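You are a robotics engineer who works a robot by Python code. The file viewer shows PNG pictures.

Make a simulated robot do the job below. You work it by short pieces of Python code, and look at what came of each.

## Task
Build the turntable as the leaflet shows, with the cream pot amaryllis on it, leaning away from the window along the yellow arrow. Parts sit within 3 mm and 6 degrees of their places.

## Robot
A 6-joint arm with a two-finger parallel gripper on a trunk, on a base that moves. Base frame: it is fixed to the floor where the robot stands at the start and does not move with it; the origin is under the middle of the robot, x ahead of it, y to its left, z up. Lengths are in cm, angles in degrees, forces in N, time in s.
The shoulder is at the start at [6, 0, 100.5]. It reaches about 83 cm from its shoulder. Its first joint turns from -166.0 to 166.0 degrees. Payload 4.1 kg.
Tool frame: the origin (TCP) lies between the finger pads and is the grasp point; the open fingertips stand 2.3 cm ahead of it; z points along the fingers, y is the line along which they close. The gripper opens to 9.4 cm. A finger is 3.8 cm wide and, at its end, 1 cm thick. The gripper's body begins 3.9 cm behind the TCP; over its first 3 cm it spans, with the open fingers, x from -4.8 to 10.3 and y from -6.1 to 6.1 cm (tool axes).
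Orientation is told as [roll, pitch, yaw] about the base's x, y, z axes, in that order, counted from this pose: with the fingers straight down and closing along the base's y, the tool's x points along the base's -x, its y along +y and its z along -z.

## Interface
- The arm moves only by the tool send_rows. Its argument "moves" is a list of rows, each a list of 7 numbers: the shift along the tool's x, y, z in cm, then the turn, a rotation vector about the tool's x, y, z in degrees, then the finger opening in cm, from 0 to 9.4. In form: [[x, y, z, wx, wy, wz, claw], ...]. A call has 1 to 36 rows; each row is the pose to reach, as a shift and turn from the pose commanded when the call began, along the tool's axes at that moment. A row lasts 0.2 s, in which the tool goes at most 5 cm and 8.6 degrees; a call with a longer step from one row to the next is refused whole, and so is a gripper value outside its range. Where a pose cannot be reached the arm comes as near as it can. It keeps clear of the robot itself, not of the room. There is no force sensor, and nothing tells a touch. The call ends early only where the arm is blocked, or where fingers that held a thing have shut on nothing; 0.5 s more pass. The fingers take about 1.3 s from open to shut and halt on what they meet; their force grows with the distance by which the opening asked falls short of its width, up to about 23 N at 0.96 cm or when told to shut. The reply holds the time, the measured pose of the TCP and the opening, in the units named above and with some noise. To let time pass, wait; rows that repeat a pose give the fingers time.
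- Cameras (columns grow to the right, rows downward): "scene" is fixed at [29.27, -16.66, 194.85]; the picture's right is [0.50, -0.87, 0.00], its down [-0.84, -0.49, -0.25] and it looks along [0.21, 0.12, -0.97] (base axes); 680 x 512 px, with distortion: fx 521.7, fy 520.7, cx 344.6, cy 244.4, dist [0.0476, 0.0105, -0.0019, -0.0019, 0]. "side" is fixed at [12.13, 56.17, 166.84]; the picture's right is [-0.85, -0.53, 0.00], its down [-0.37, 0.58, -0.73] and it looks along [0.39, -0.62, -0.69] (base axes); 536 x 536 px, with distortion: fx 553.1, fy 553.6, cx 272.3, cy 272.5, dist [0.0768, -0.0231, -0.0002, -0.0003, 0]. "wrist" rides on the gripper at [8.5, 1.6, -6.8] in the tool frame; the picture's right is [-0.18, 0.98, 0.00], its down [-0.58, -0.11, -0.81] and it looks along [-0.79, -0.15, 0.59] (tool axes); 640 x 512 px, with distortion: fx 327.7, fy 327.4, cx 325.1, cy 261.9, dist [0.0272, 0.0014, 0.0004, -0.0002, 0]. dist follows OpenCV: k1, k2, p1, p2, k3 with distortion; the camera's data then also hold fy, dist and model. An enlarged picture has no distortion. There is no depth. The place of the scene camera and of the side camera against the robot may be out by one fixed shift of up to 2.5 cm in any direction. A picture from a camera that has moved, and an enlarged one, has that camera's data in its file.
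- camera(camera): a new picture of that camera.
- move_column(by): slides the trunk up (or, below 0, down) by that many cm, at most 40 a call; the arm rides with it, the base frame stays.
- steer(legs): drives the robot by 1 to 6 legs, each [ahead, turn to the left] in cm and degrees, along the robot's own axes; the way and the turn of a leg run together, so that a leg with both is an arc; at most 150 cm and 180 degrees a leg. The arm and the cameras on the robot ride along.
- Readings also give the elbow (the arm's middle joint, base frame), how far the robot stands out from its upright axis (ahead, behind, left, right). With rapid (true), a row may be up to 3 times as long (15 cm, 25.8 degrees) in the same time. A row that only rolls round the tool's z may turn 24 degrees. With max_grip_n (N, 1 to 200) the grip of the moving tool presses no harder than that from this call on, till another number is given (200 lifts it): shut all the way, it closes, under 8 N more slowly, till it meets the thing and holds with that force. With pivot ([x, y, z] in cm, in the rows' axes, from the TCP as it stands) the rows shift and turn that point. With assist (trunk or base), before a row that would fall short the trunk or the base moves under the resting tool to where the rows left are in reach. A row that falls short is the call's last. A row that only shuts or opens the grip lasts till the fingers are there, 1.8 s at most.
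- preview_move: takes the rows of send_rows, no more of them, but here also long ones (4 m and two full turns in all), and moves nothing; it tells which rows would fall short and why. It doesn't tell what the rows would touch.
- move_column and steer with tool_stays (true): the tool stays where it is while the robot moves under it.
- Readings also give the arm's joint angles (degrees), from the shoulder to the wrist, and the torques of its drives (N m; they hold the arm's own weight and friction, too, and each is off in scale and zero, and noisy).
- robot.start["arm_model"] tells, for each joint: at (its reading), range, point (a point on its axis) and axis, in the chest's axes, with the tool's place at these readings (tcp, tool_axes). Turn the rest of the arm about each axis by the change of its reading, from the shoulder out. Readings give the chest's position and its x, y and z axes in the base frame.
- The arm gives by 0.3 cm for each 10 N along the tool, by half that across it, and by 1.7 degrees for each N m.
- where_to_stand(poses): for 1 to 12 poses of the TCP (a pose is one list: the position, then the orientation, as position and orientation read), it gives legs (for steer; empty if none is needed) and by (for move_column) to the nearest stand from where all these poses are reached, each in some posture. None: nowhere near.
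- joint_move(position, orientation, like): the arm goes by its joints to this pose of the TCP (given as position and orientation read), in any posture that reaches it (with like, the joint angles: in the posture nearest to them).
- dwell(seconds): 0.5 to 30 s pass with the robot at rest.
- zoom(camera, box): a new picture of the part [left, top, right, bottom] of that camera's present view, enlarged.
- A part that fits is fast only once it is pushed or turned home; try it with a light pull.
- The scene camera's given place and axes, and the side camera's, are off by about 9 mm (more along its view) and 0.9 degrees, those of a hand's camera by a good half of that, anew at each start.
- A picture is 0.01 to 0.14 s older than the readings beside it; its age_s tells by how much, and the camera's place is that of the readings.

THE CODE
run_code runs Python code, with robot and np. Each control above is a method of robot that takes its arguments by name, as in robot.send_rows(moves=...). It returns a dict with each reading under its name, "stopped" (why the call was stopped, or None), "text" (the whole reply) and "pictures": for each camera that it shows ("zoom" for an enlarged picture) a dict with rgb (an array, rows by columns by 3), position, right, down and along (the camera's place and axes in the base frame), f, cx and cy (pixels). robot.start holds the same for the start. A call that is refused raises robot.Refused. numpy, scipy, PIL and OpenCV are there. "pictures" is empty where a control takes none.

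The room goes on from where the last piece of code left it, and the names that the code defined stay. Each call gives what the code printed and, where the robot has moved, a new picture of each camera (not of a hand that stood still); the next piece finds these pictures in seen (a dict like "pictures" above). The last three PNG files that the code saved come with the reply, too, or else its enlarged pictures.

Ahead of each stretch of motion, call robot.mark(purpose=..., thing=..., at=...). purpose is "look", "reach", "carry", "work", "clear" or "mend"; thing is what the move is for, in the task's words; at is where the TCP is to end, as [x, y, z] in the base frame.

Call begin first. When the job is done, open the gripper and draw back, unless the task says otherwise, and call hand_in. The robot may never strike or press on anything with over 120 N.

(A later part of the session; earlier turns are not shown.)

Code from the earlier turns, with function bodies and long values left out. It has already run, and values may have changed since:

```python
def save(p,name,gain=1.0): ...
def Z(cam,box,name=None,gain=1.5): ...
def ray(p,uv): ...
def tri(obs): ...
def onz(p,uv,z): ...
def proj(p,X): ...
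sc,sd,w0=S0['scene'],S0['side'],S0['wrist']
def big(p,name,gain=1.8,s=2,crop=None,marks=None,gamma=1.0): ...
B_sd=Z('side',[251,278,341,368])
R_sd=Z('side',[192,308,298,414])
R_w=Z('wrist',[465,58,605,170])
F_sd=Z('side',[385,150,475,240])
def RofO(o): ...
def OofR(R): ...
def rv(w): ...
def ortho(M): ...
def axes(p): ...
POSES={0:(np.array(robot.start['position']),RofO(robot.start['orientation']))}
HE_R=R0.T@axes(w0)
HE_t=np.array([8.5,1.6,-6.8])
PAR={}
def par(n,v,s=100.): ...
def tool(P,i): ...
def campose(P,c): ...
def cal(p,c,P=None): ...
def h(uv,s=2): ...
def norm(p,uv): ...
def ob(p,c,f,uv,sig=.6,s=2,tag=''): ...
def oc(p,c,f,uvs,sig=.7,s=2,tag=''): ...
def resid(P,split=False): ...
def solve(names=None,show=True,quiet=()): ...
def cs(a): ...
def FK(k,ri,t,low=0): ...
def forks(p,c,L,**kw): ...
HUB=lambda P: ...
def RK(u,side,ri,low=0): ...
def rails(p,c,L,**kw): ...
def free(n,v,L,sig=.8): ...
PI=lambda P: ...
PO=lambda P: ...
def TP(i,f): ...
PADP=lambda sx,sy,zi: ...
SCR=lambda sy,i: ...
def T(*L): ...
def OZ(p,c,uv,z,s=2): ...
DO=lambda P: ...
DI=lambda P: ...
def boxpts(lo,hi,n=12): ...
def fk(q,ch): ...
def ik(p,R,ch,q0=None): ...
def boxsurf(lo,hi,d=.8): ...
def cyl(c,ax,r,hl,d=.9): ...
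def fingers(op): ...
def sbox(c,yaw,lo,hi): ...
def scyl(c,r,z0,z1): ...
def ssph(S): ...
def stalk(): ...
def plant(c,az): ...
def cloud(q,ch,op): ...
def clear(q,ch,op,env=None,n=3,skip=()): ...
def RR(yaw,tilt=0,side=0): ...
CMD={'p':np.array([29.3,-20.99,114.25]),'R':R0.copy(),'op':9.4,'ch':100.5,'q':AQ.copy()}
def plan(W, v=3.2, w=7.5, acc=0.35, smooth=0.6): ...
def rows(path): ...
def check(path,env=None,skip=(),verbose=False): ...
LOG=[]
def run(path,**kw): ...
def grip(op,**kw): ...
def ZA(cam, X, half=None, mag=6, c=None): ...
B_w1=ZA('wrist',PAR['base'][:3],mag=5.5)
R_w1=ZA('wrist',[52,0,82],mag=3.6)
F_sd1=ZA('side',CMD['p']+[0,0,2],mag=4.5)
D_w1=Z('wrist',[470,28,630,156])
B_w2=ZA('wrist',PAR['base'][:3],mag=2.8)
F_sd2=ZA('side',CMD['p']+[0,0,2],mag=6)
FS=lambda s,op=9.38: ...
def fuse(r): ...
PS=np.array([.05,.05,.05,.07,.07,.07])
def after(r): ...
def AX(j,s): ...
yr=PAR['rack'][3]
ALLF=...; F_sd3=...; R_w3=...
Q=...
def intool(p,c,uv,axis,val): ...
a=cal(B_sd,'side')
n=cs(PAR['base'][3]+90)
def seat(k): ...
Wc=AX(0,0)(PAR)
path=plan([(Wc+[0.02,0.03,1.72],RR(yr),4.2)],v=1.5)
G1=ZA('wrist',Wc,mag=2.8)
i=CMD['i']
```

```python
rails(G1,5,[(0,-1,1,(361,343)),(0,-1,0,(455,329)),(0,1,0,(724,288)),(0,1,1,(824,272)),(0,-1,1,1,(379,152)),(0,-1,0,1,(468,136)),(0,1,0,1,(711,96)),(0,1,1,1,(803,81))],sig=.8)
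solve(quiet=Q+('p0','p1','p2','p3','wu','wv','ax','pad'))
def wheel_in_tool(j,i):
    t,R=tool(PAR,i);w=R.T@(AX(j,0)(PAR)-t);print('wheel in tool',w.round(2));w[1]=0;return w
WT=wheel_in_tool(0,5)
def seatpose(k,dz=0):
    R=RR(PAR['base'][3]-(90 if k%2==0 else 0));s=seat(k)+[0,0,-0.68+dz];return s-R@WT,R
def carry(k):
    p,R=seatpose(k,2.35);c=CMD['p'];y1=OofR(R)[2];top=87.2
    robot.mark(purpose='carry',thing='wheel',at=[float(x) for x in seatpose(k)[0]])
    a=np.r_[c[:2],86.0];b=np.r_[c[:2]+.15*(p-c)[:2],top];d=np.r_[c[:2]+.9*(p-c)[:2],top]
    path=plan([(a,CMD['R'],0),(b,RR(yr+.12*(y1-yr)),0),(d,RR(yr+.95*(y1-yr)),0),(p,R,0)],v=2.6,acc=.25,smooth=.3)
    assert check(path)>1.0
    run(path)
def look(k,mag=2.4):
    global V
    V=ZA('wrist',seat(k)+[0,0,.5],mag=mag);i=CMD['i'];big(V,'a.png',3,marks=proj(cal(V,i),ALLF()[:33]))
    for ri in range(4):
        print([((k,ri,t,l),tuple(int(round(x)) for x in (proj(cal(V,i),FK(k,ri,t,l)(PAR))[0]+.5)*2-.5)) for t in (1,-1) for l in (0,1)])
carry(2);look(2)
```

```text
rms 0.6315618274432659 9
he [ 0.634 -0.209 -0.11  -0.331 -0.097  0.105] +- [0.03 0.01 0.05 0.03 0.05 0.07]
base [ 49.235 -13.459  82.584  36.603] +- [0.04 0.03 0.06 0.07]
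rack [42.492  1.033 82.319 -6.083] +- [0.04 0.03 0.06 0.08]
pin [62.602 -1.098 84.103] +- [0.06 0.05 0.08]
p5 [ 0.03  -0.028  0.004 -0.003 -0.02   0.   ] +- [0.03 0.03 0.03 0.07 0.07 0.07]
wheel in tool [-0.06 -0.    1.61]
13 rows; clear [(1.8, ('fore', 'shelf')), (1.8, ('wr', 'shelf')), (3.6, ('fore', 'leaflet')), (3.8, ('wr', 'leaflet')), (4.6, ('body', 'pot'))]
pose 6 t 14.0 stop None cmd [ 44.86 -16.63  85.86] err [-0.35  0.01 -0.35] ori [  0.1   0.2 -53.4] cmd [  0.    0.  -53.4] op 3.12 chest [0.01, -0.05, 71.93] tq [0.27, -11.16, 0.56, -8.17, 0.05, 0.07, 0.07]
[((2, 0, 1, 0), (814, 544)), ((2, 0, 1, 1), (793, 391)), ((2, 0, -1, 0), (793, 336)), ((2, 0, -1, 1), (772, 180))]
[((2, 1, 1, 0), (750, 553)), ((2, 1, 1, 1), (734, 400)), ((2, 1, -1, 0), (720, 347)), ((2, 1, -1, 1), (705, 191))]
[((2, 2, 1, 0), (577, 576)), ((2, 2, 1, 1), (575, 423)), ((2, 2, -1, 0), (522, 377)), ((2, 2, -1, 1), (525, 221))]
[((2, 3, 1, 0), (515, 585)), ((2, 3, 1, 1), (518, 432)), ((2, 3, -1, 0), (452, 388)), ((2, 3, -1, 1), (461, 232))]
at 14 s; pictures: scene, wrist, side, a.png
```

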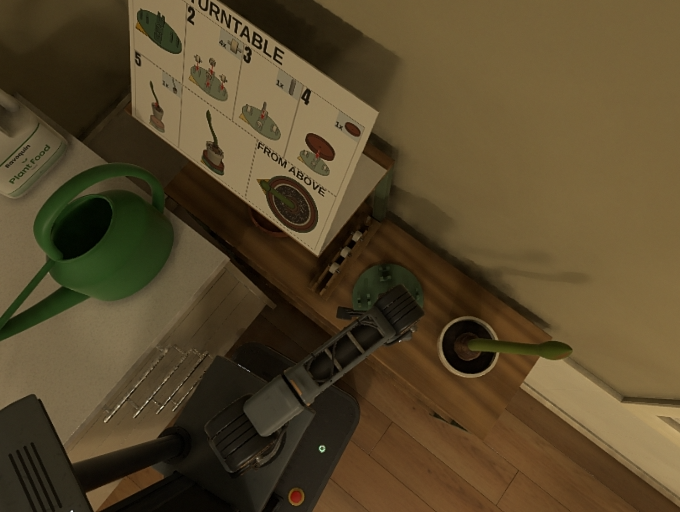

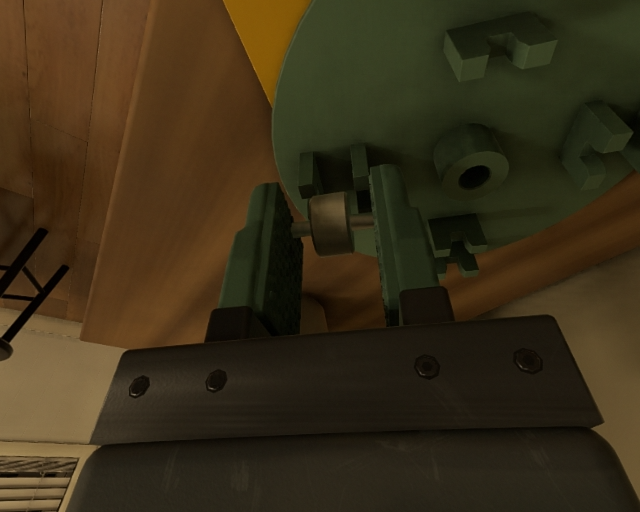

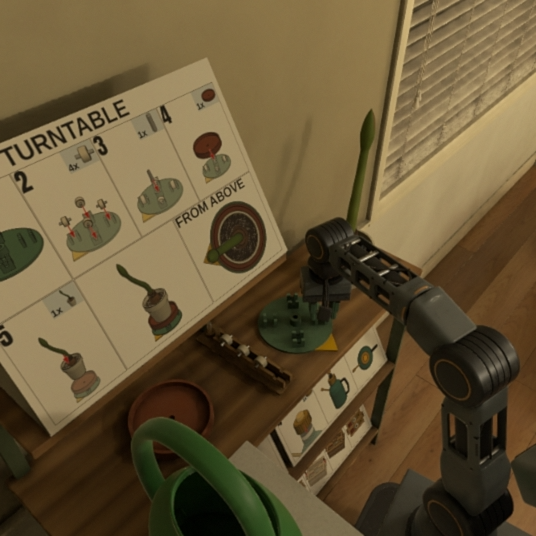

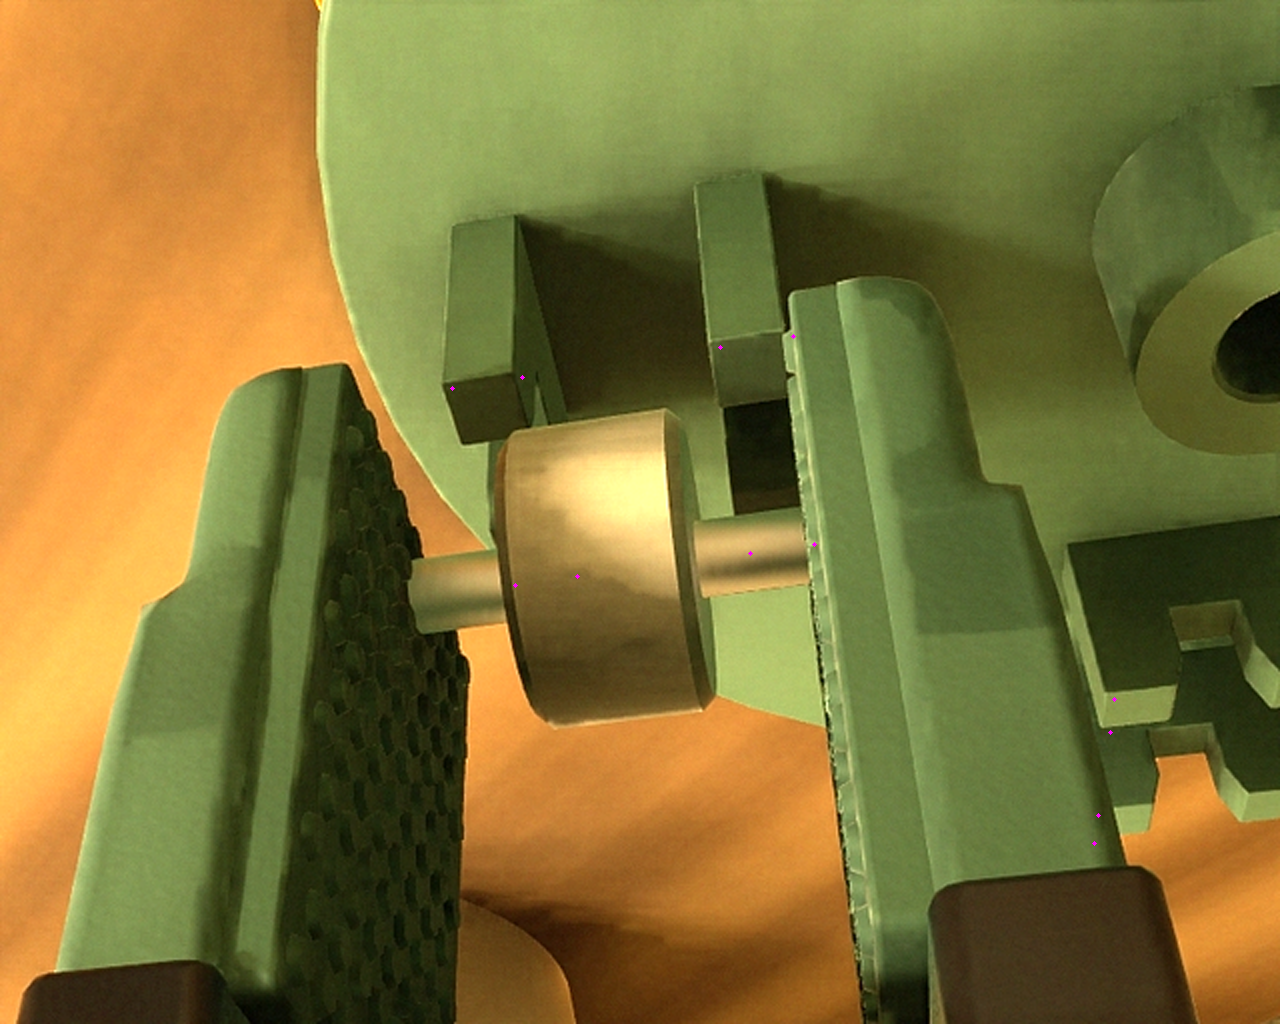

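```python
V2=Z('wrist',[280,0,640,288]);print(V['position'],V2['position'],LOG[-1][2]['position'],LOG[-1][2]['joint angles'],ik(CMD['p'],CMD['R'],CMD['ch'],CMD['q'])[0].round(2))
big(V2,'a.png',3.4,marks=proj(cal(V2,6),ALLF()[:33]))
for i,c,r in LOG: print(i,(np.array(r['joint angles'])-ik(c['p']-[.02,-.03,0.07*(i>1)],c['R'],c['ch'],c['q'])[0]).round(2),(np.array(r['position'])-c['p']).round(2))
```

```text
[40.6  -9.08 92.37] [40.6  -9.08 92.37] [44.48, -16.62, 85.64] [23.4, 8.3, 0.0, 86.4, 0.2, 85.4, 30.0] [23.17  8.91  0.   84.94  0.01 86.15 30.22]
1 [-0.03 -0.23  0.    0.39 -0.1  -0.16 -0.27] [-0.21  0.01 -0.16]
2 [ 0.07 -0.24  0.    0.31 -0.1  -0.07  0.13] [-0.02  0.02  0.03]
3 [-0.   -0.26  0.    0.65 -0.1  -0.69  0.1 ] [ 0.01 -0.07 -0.29]
4 [-0.04 -0.45  0.    0.64 -0.1  -0.49  0.24] [-0.2   0.11 -0.04]
5 [-0.04 -0.35  0.    0.54 -0.1  -0.49  0.24] [-0.18  0.08 -0.05]
6 [ 0.25 -0.55  0.    1.26  0.19 -0.61 -0.25] [-0.38  0.01 -0.22]
at 14 s; pictures: a.png
```

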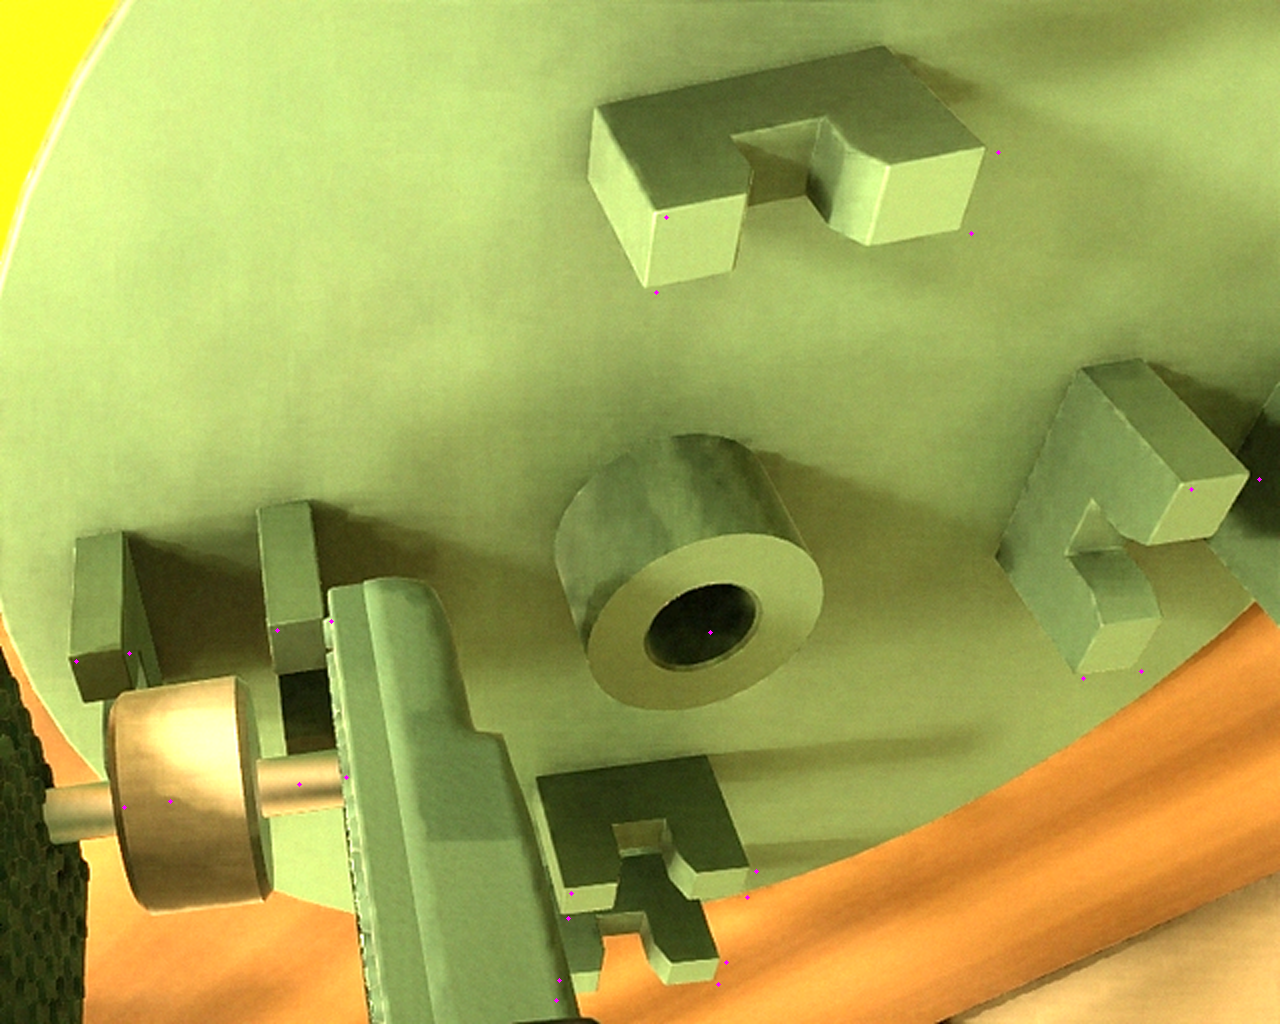

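```python
forks(V,6,[(2,3,-1,(443,383)),(2,2,-1,(513,372)),(2,1,-1,(711,340)),(2,0,-1,(783,330)),(2,3,-1,1,(452,225)),(2,2,-1,1,(516,215)),(2,1,-1,1,(695,183)),(2,0,-1,1,(763,172))],sig=.8)
forks(V2,6,[(1,1,1,(655,210)),(1,0,1,(646,287)),(1,1,-1,(984,146)),(1,0,-1,(959,228)),(1,1,1,1,(596,107)),(1,1,-1,1,(884,46)),(0,0,1,(1181,483)),(0,1,1,(1249,473)),(0,0,-1,(1075,673)),(0,1,-1,(1132,667)),(3,0,-1,(564,889)),(3,0,1,(749,866)),(3,1,1,(741,893)),(3,2,1,(719,957)),(3,3,1,(713,980))],sig=.8)
Q2=Q+('p0','p1','p2','p3','p5','wu','wv','ax','pad','rack','pin')
solve(quiet=Q2)
def offset(k):
    t,R=tool(PAR,CMD['i']);w=t+R@WT;d=seat(k)+[0,0,-.68]-w;print('to seat (base)',d.round(2),'tool',(R.T@d).round(2),'ori',OofR(R).round(2),'true-cmd',(t-CMD['p']).round(2));return d
d=offset(2)
print(intool(V,6,(414,597),1,-1.6),intool(V,6,(414,597),2,1.61),intool(V,6,(700,559),2,1.61))
```

```text
rms 0.6254847628702472 12
he [ 0.644 -0.206 -0.121 -0.334 -0.094  0.12 ] +- [0.03 0.01 0.05 0.03 0.05 0.06]
base [ 49.214 -13.463  82.579  36.583] +- [0.04 0.03 0.06 0.07]
p6 [ 0.057  0.006  0.046 -0.    -0.025 -0.003] +- [0.03 0.03 0.03 0.06 0.06 0.05]
to seat (base) [ 0.27 -0.02 -2.05] tool [-0.18  0.2   2.05] ori [  0.13   0.17 -53.38] true-cmd [-0.29  0.01 -0.31]
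[-0.03 -1.6   1.59] [-0.05 -1.61  1.61] [-0.05  0.72  1.61]
at 14 s; pictures: none, as the robot has not moved
```

```python
c=CMD['p'].copy();R=CMD['R']
run([(c+[.2,-.02,0],R,0),(c+[.27,-.02,-.1],R,0),(c+[.27,-.02,-.45],R,0),(c+[.27,-.02,-.7],R,0)])
V=Z('wrist',[280,0,640,288]);par('p7',np.zeros(6),PS);big(V,'a.png',3.4,marks=proj(cal(V,7),ALLF()[:33]));d=offset(2)
```

```text
pose 7 t 15.0 stop None cmd [ 45.13 -16.65  85.16] err [-0.13 -0.1  -0.27] ori [  0.1   0.1 -53.3] cmd [  0.    0.  -53.4] op 3.12 chest [-0.0, -0.06, 71.93] tq [-0.61, -11.22, 0.23, -7.93, 0.38, -0.29, 0.09]
to seat (base) [-0.16  0.11 -1.39] tool [ 0.19 -0.07  1.39] ori [  0.06   0.06 -53.31] true-cmd [-0.13 -0.1  -0.27]
at 15 s; pictures: scene, wrist, side, a.png
```

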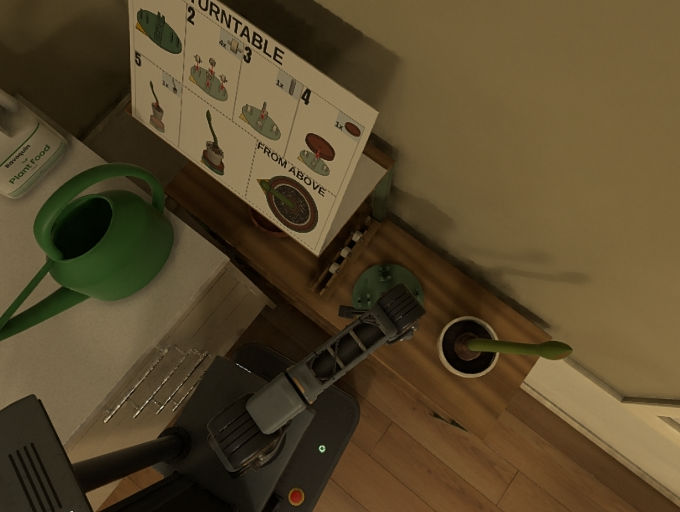

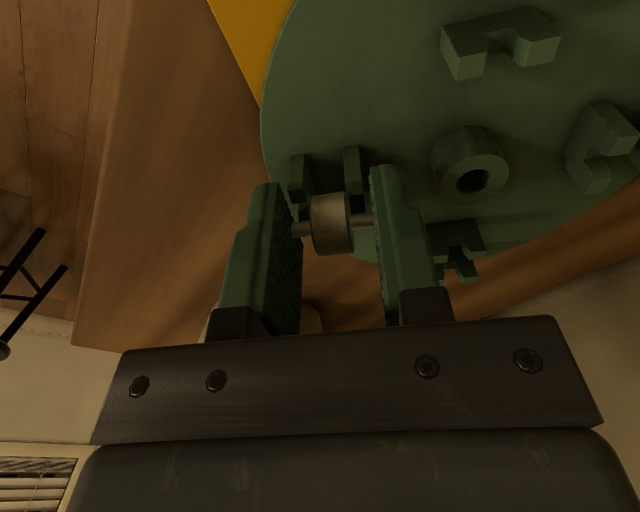

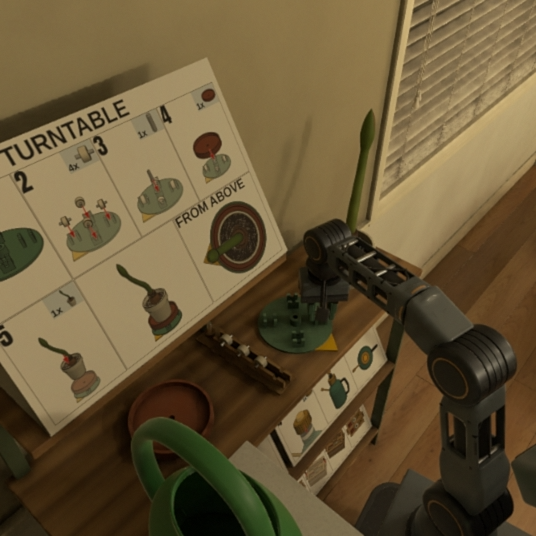

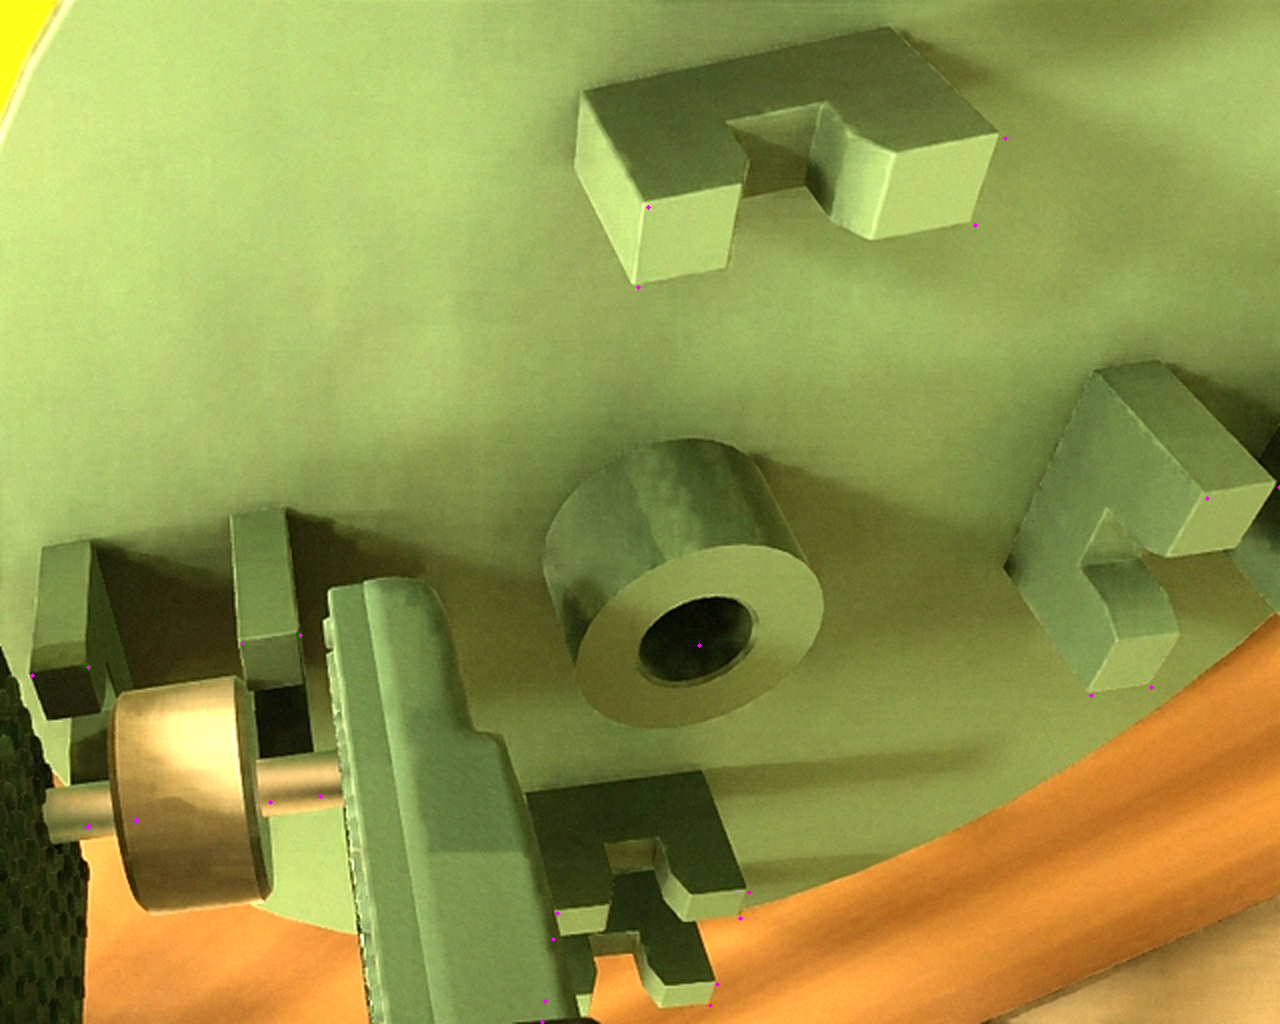

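```python
forks(V,7,[(1,1,1,(643,201)),(1,0,1,(634,283)),(1,1,-1,(999,132)),(1,0,-1,(970,220)),(1,1,1,1,(582,92)),(1,1,-1,1,(889,26)),(0,0,1,(1202,492)),(0,1,1,(1275,482)),(0,0,-1,(1088,691)),(0,1,-1,(1148,684)),(3,0,1,(746,888)),(3,1,1,(737,914)),(2,3,-1,(30,671)),(2,2,-1,(86,663)),(2,1,-1,(241,640)),(2,0,-1,(298,631))],sig=.8)
solve(['p7']);d=offset(2)
c=CMD['p'].copy();e=np.r_[d[:2]*.8,0]
run([(c+e*.7+[0,0,-.1],R,0),(c+e+[0,0,-.35],R,0),(c+e+[0,0,-.75],R,0),(c+e+[0,0,-1.15],R,0),(c+e+[0,0,d[2]],R,0)])
V=Z('wrist',[240,0,640,320]);par('p8',np.zeros(6),PS);big(V,'a.png',3.4,marks=proj(cal(V,8),ALLF()[:33]));d=offset(2)
```

```text
rms 0.6434648516101731 7
p7 [ 0.027 -0.001  0.045  0.02  -0.003 -0.033] +- [0.01 0.01 0.01 0.06 0.06 0.04]
to seat (base) [-0.19  0.11 -1.43] tool [ 0.2  -0.09  1.43] ori [  0.07   0.08 -53.34] true-cmd [-0.1  -0.1  -0.22]
pose 8 t 16.2 stop None cmd [ 44.98 -16.56  83.73] err [-0.12 -0.06 -0.13] ori [  0.2   0.  -53.3] cmd [  0.    0.  -53.4] op 3.12 chest [0.01, -0.05, 71.93] tq [0.1, -11.75, 0.44, -6.78, -0.02, 0.02, 0.06]
to seat (base) [-0.03 -0.02 -0.1 ] tool [-0.   -0.03  0.1 ] ori [  0.18   0.04 -53.32] true-cmd [-0.12 -0.06 -0.13]
at 16 s; pictures: scene, wrist, side, a.png
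```

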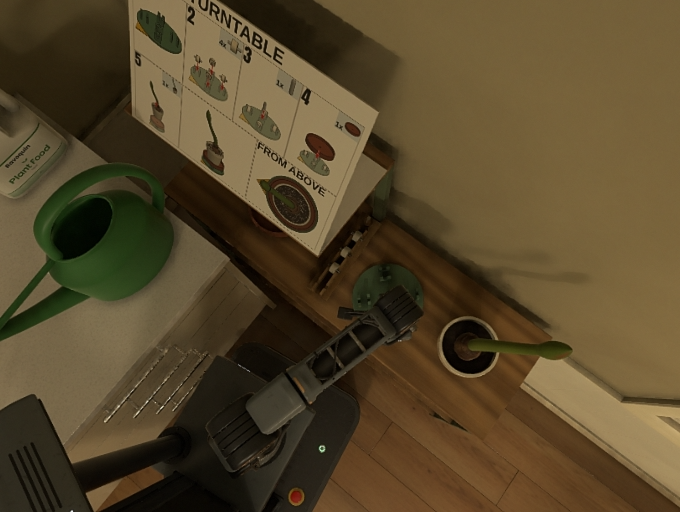

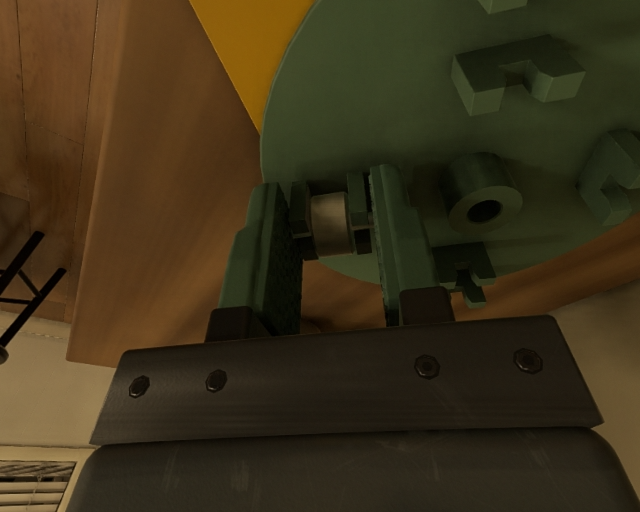

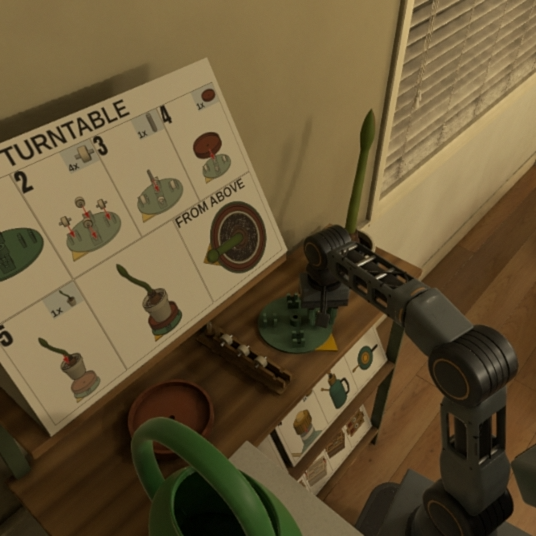

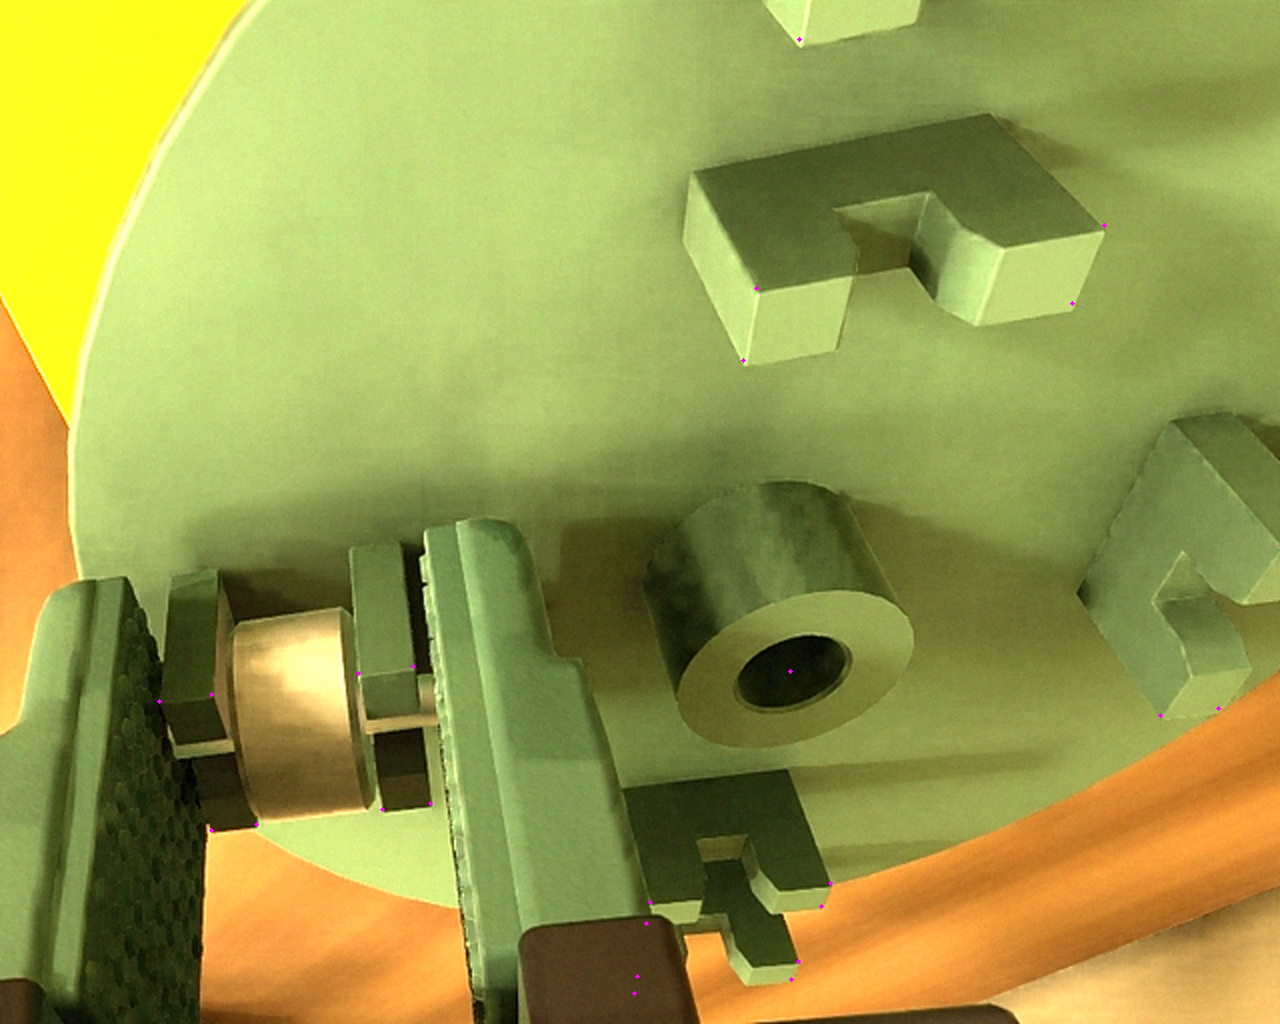

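```python
BIAS=np.array([.13,.02,.13])
def release(op=4.4,thing='wheel',dz=0):
    robot.mark(purpose='clear',thing=thing,at=[float(x) for x in CMD['p']+[0,0,3]])
    run([(CMD['p']+[0,0,dz],CMD['R'],op)] if dz==0 else [(CMD['p']+[0,0,dz],CMD['R'],CMD['op']),(CMD['p']+[0,0,dz],CMD['R'],op)])
def fetch(j):
    g=AX(j,0)(PAR)+[0,0,1.6]+BIAS;c=CMD['p'];y0=OofR(CMD['R'])[2];top=87.1
    robot.mark(purpose='reach',thing='wheel',at=[float(x) for x in g])
    path=plan([(np.r_[c[:2],86.2],CMD['R'],4.4),(np.r_[c[:2]+.15*(g-c)[:2],top],RR(y0+.12*(yr-y0)),4.4),(np.r_[c[:2]+.88*(g-c)[:2],top],RR(y0+.93*(yr-y0)),4.4),(np.r_[g[:2],86],RR(yr),4.4),(g,RR(yr),4.4)],v=2.6,acc=.22,smooth=.3)
    assert check(path)>1.0
    run(path)
    global V
    V=ZA('wrist',AX(j,0)(PAR),mag=2);i=CMD['i'];big(V,'a.png',2.6,marks=proj(cal(V,i),ALLF()))
    big(ZA('side',PAR['base'][:3]),'b.png',2.8,s=1.5)
release();fetch(1)
```

```text
pose 9 t 17.0 stop None cmd [ 44.98 -16.56  83.73] err [-0.15 -0.07 -0.17] ori [  0.1   0.  -53.3] cmd [  0.    0.  -53.4] op 4.4 chest [0.01, -0.05, 71.93] tq [0.27, -11.58, 0.48, -7.86, 0.07, 0.1, 0.11]
14 rows; clear [(1.4, ('fore', 'shelf')), (1.9, ('wr', 'shelf')), (3.4, ('fore', 'leaflet')), (3.9, ('wr', 'leaflet')), (4.5, ('body', 'pot'))]
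pose 10 t 20.3 stop None cmd [49.22  0.34 83.72] err [-0.2  -0.05 -0.14] ori [ 0.1  0.  -6.2] cmd [ 0.   0.  -6.1] op 4.4 chest [0.01, -0.05, 71.93] tq [0.59, -12.17, 0.34, -7.73, 0.04, 0.04, 0.08]
at 20 s; pictures: scene, wrist, side, a.png, b.png
```

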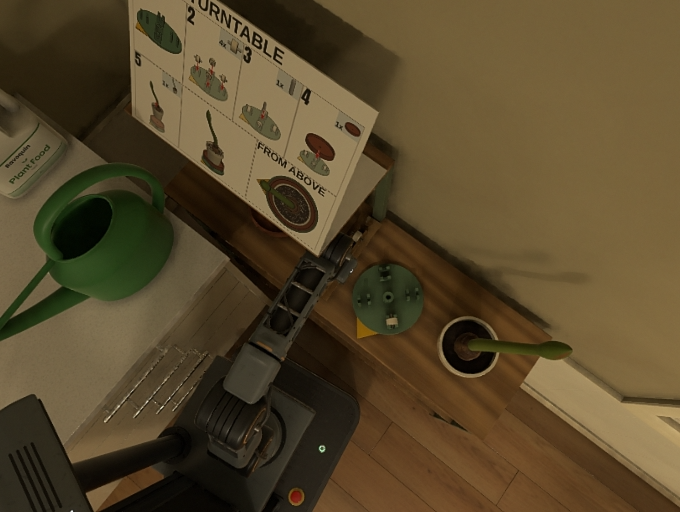

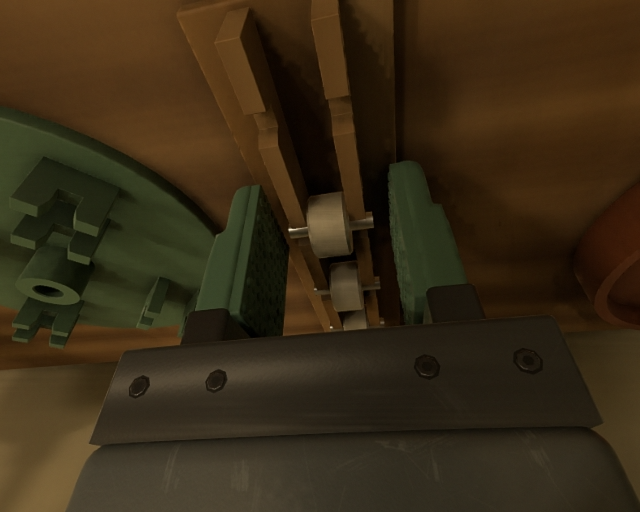

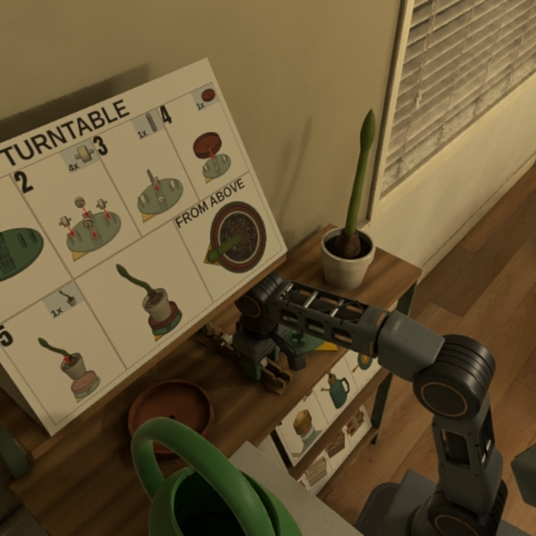

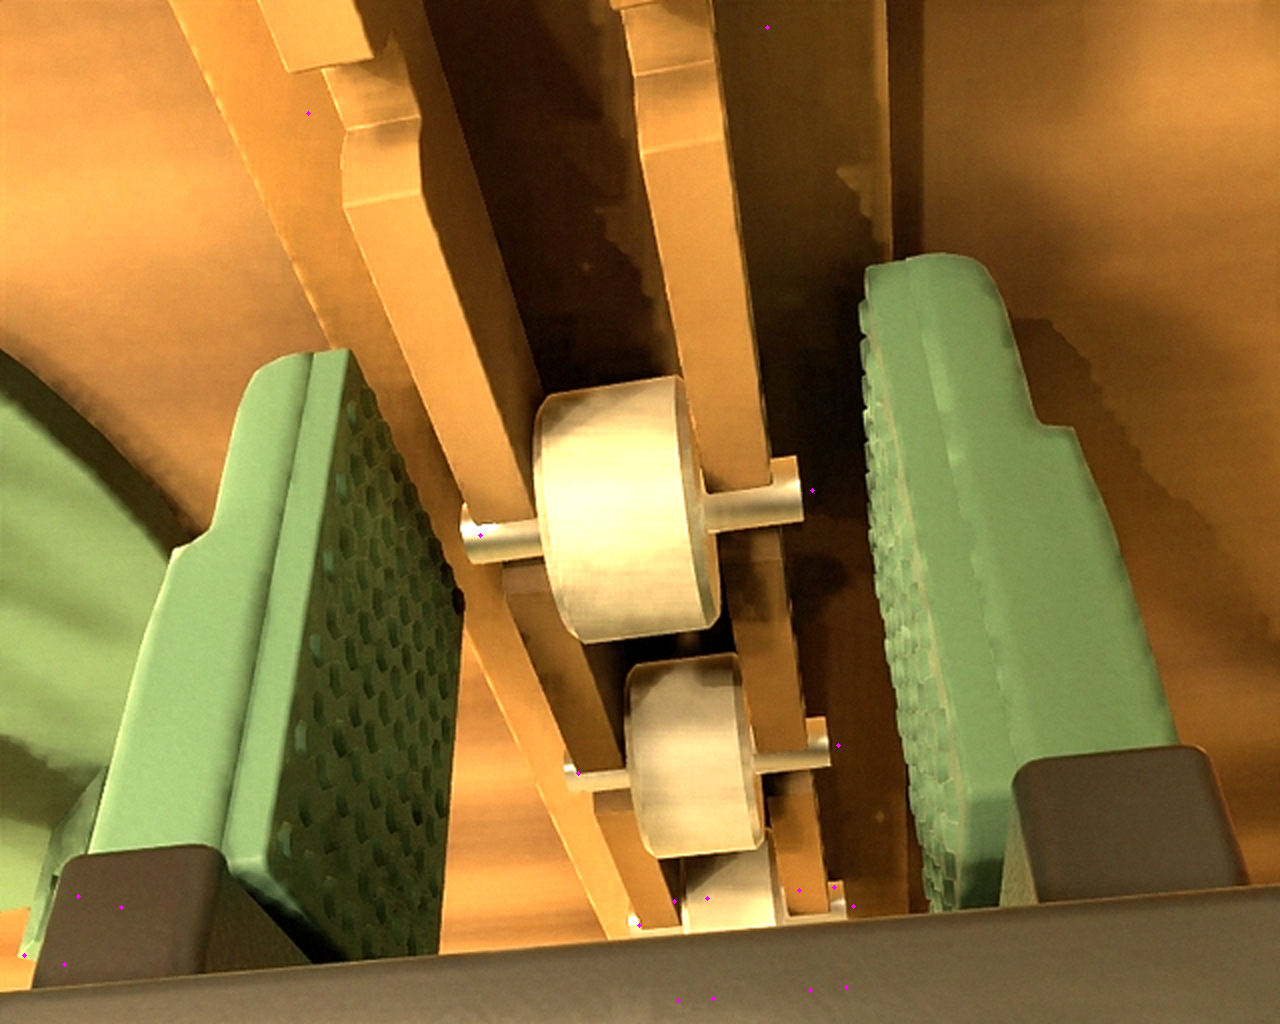

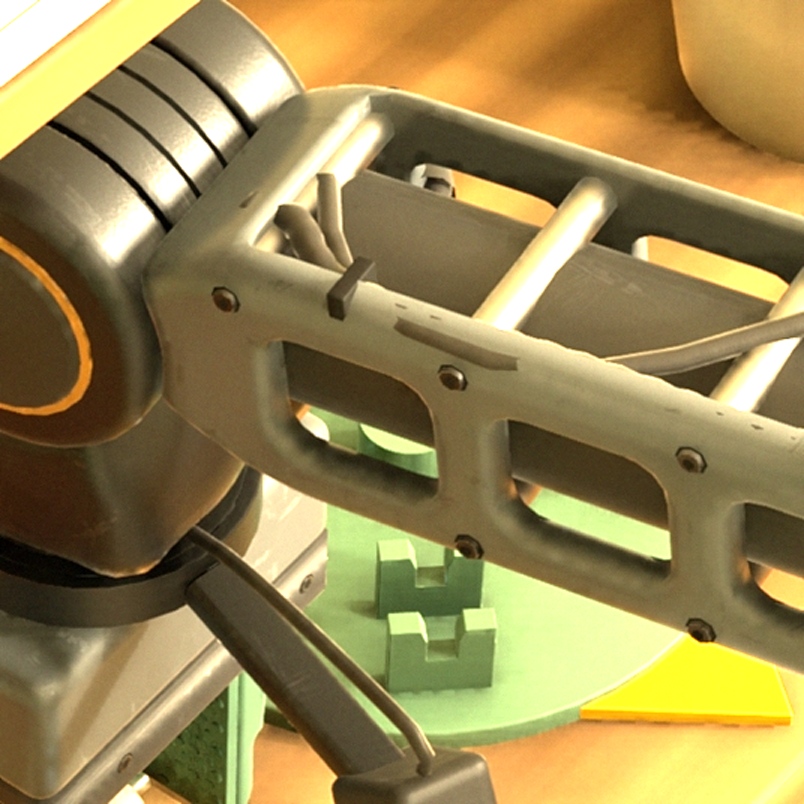

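```python
S=Z('scene',[332,256,445,341]);big(S,'b.png',2.8,marks=proj(cal(S,'scene'),ALLF()[:33]))
def axobs(V,L):
    i=CMD['i']
    for j,s,uv in L: ob(V,i,AX(j,s),uv,1.,tag='ax')
    solve(['p%d'%i])
axobs(V,[(1,-1,(466,534)),(1,1,(799,488)),(2,-1,(567,771)),(2,1,(828,741))])
WT=wheel_in_tool(1,CMD['i'])
r=grip(0,max_grip_n=8)
def carry(k):
    p,R=seatpose(k,2.2);p=p+BIAS;c=CMD['p'];y1=OofR(R)[2];top=87.2
    robot.mark(purpose='carry',thing='wheel',at=[float(x) for x in seatpose(k)[0]])
    a=np.r_[c[:2],86.0];b=np.r_[c[:2]+.15*(p-c)[:2],top];d=np.r_[c[:2]+.96*(p-c)[:2],top]
    path=plan([(a,CMD['R'],0),(b,RR(yr+.12*(y1-yr)),0),(d,R,0),(p,R,0)],v=2.6,acc=.18,smooth=.25)
    assert check(path)>1.0
    run(path)
def look(k):
    global V
    V=Z('wrist',[240,0,640,320] if k in(2,3) else [20,0,420,320]);i=CMD['i'];par('p%d'%i,np.zeros(6),PS);big(V,'a.png',3.2,marks=proj(cal(V,i),ALLF()[:33]));offset(k)
    L=[]
    for kk in range(4):
        for ri in range(4):
            for t in (1,-1):
                u=(proj(cal(V,i),FK(kk,ri,t)(PAR))[0]+.5)*2-.5
                if 0<u[0]<1280 and 0<u[1]<1024: L.append((kk,ri,t,(int(u[0]),int(u[1]))))
    print(L)
assert 2.9<r['opening']<3.3
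carry(1);look(1)
```

```text
rms 0.6473507358205107 7
p10 [ 0.048  0.113  0.02   0.01  -0.015 -0.002] +- [0.03 0.01 0.03 0.07 0.07 0.07]
wheel in tool [-0.03 -0.08  1.61]
pose 11 t 22.2 stop None cmd [49.22  0.34 83.72] err [-0.18 -0.05 -0.14] ori [ 0.1 -0.  -6.2] cmd [ 0.   0.  -6.1] op 3.06 chest [0.01, -0.05, 71.93] tq [0.1, -11.93, 0.8, -7.4, 0.07, 0.06, 0.1]
13 rows; clear [(1.3, ('fore', 'shelf')), (1.8, ('wr', 'shelf')), (3.3, ('fore', 'leaflet')), (3.8, ('wr', 'leaflet')), (7.6, ('body', 'table'))]
pose 12 t 25.1 stop None cmd [46.1  -9.12 85.84] err [-0.15 -0.14 -0.16] ori [-0.3 -0.1 36.4] cmd [ 0.   0.  36.6] op 3.06 chest [0.02, -0.05, 71.93] tq [0.34, -10.79, 0.28, -7.77, 0.0, 0.04, 0.13]
to seat (base) [ 0.01  0.12 -2.17] tool [-0.08  0.1   2.17] ori [-0.29 -0.11 36.37] true-cmd [-0.15 -0.14 -0.16]
[(0, 0, 1, (786, 849)), (0, 0, -1, (649, 865)), (0, 1, 1, (797, 868)), (0, 1, -1, (664, 883)), (0, 2, 1, (825, 917)), (0, 2, -1, (700, 930)), (0, 3, 1, (835, 933)), (0, 3, -1, (712, 946)), (1, 0, 1, (871, 574)), (1, 0, -1, (916, 708)), (1, 1, 1, (917, 567)), (1, 1, -1, (957, 702)), (1, 2, 1, (1050, 547)), (1, 2, -1, (1073, 687)), (1, 3, 1, (1100, 539)), (1, 3, -1, (1116, 681)), (2, 0, 1, (321, 441)), (2, 0, -1, (528, 402)), (2, 1, 1, (283, 392)), (2, 1, -1, (497, 349)), (2, 2, 1, (159, 231)), (2, 2, -1, (397, 176)), (2, 3, 1, (105, 161)), (2, 3, -1, (354, 100)), (3, 0, 1, (388, 779)), (3, 0, -1, (275, 667)), (3, 1, 1, (353, 784)), (3, 1, -1, (236, 673)), (3, 2, 1, (260, 797)), (3, 2, -1, (133, 689)), (3, 3, 1, (227, 801)), (3, 3, -1, (96, 695))]
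at 25 s; pictures: scene, wrist, side, b.png, a.png
```

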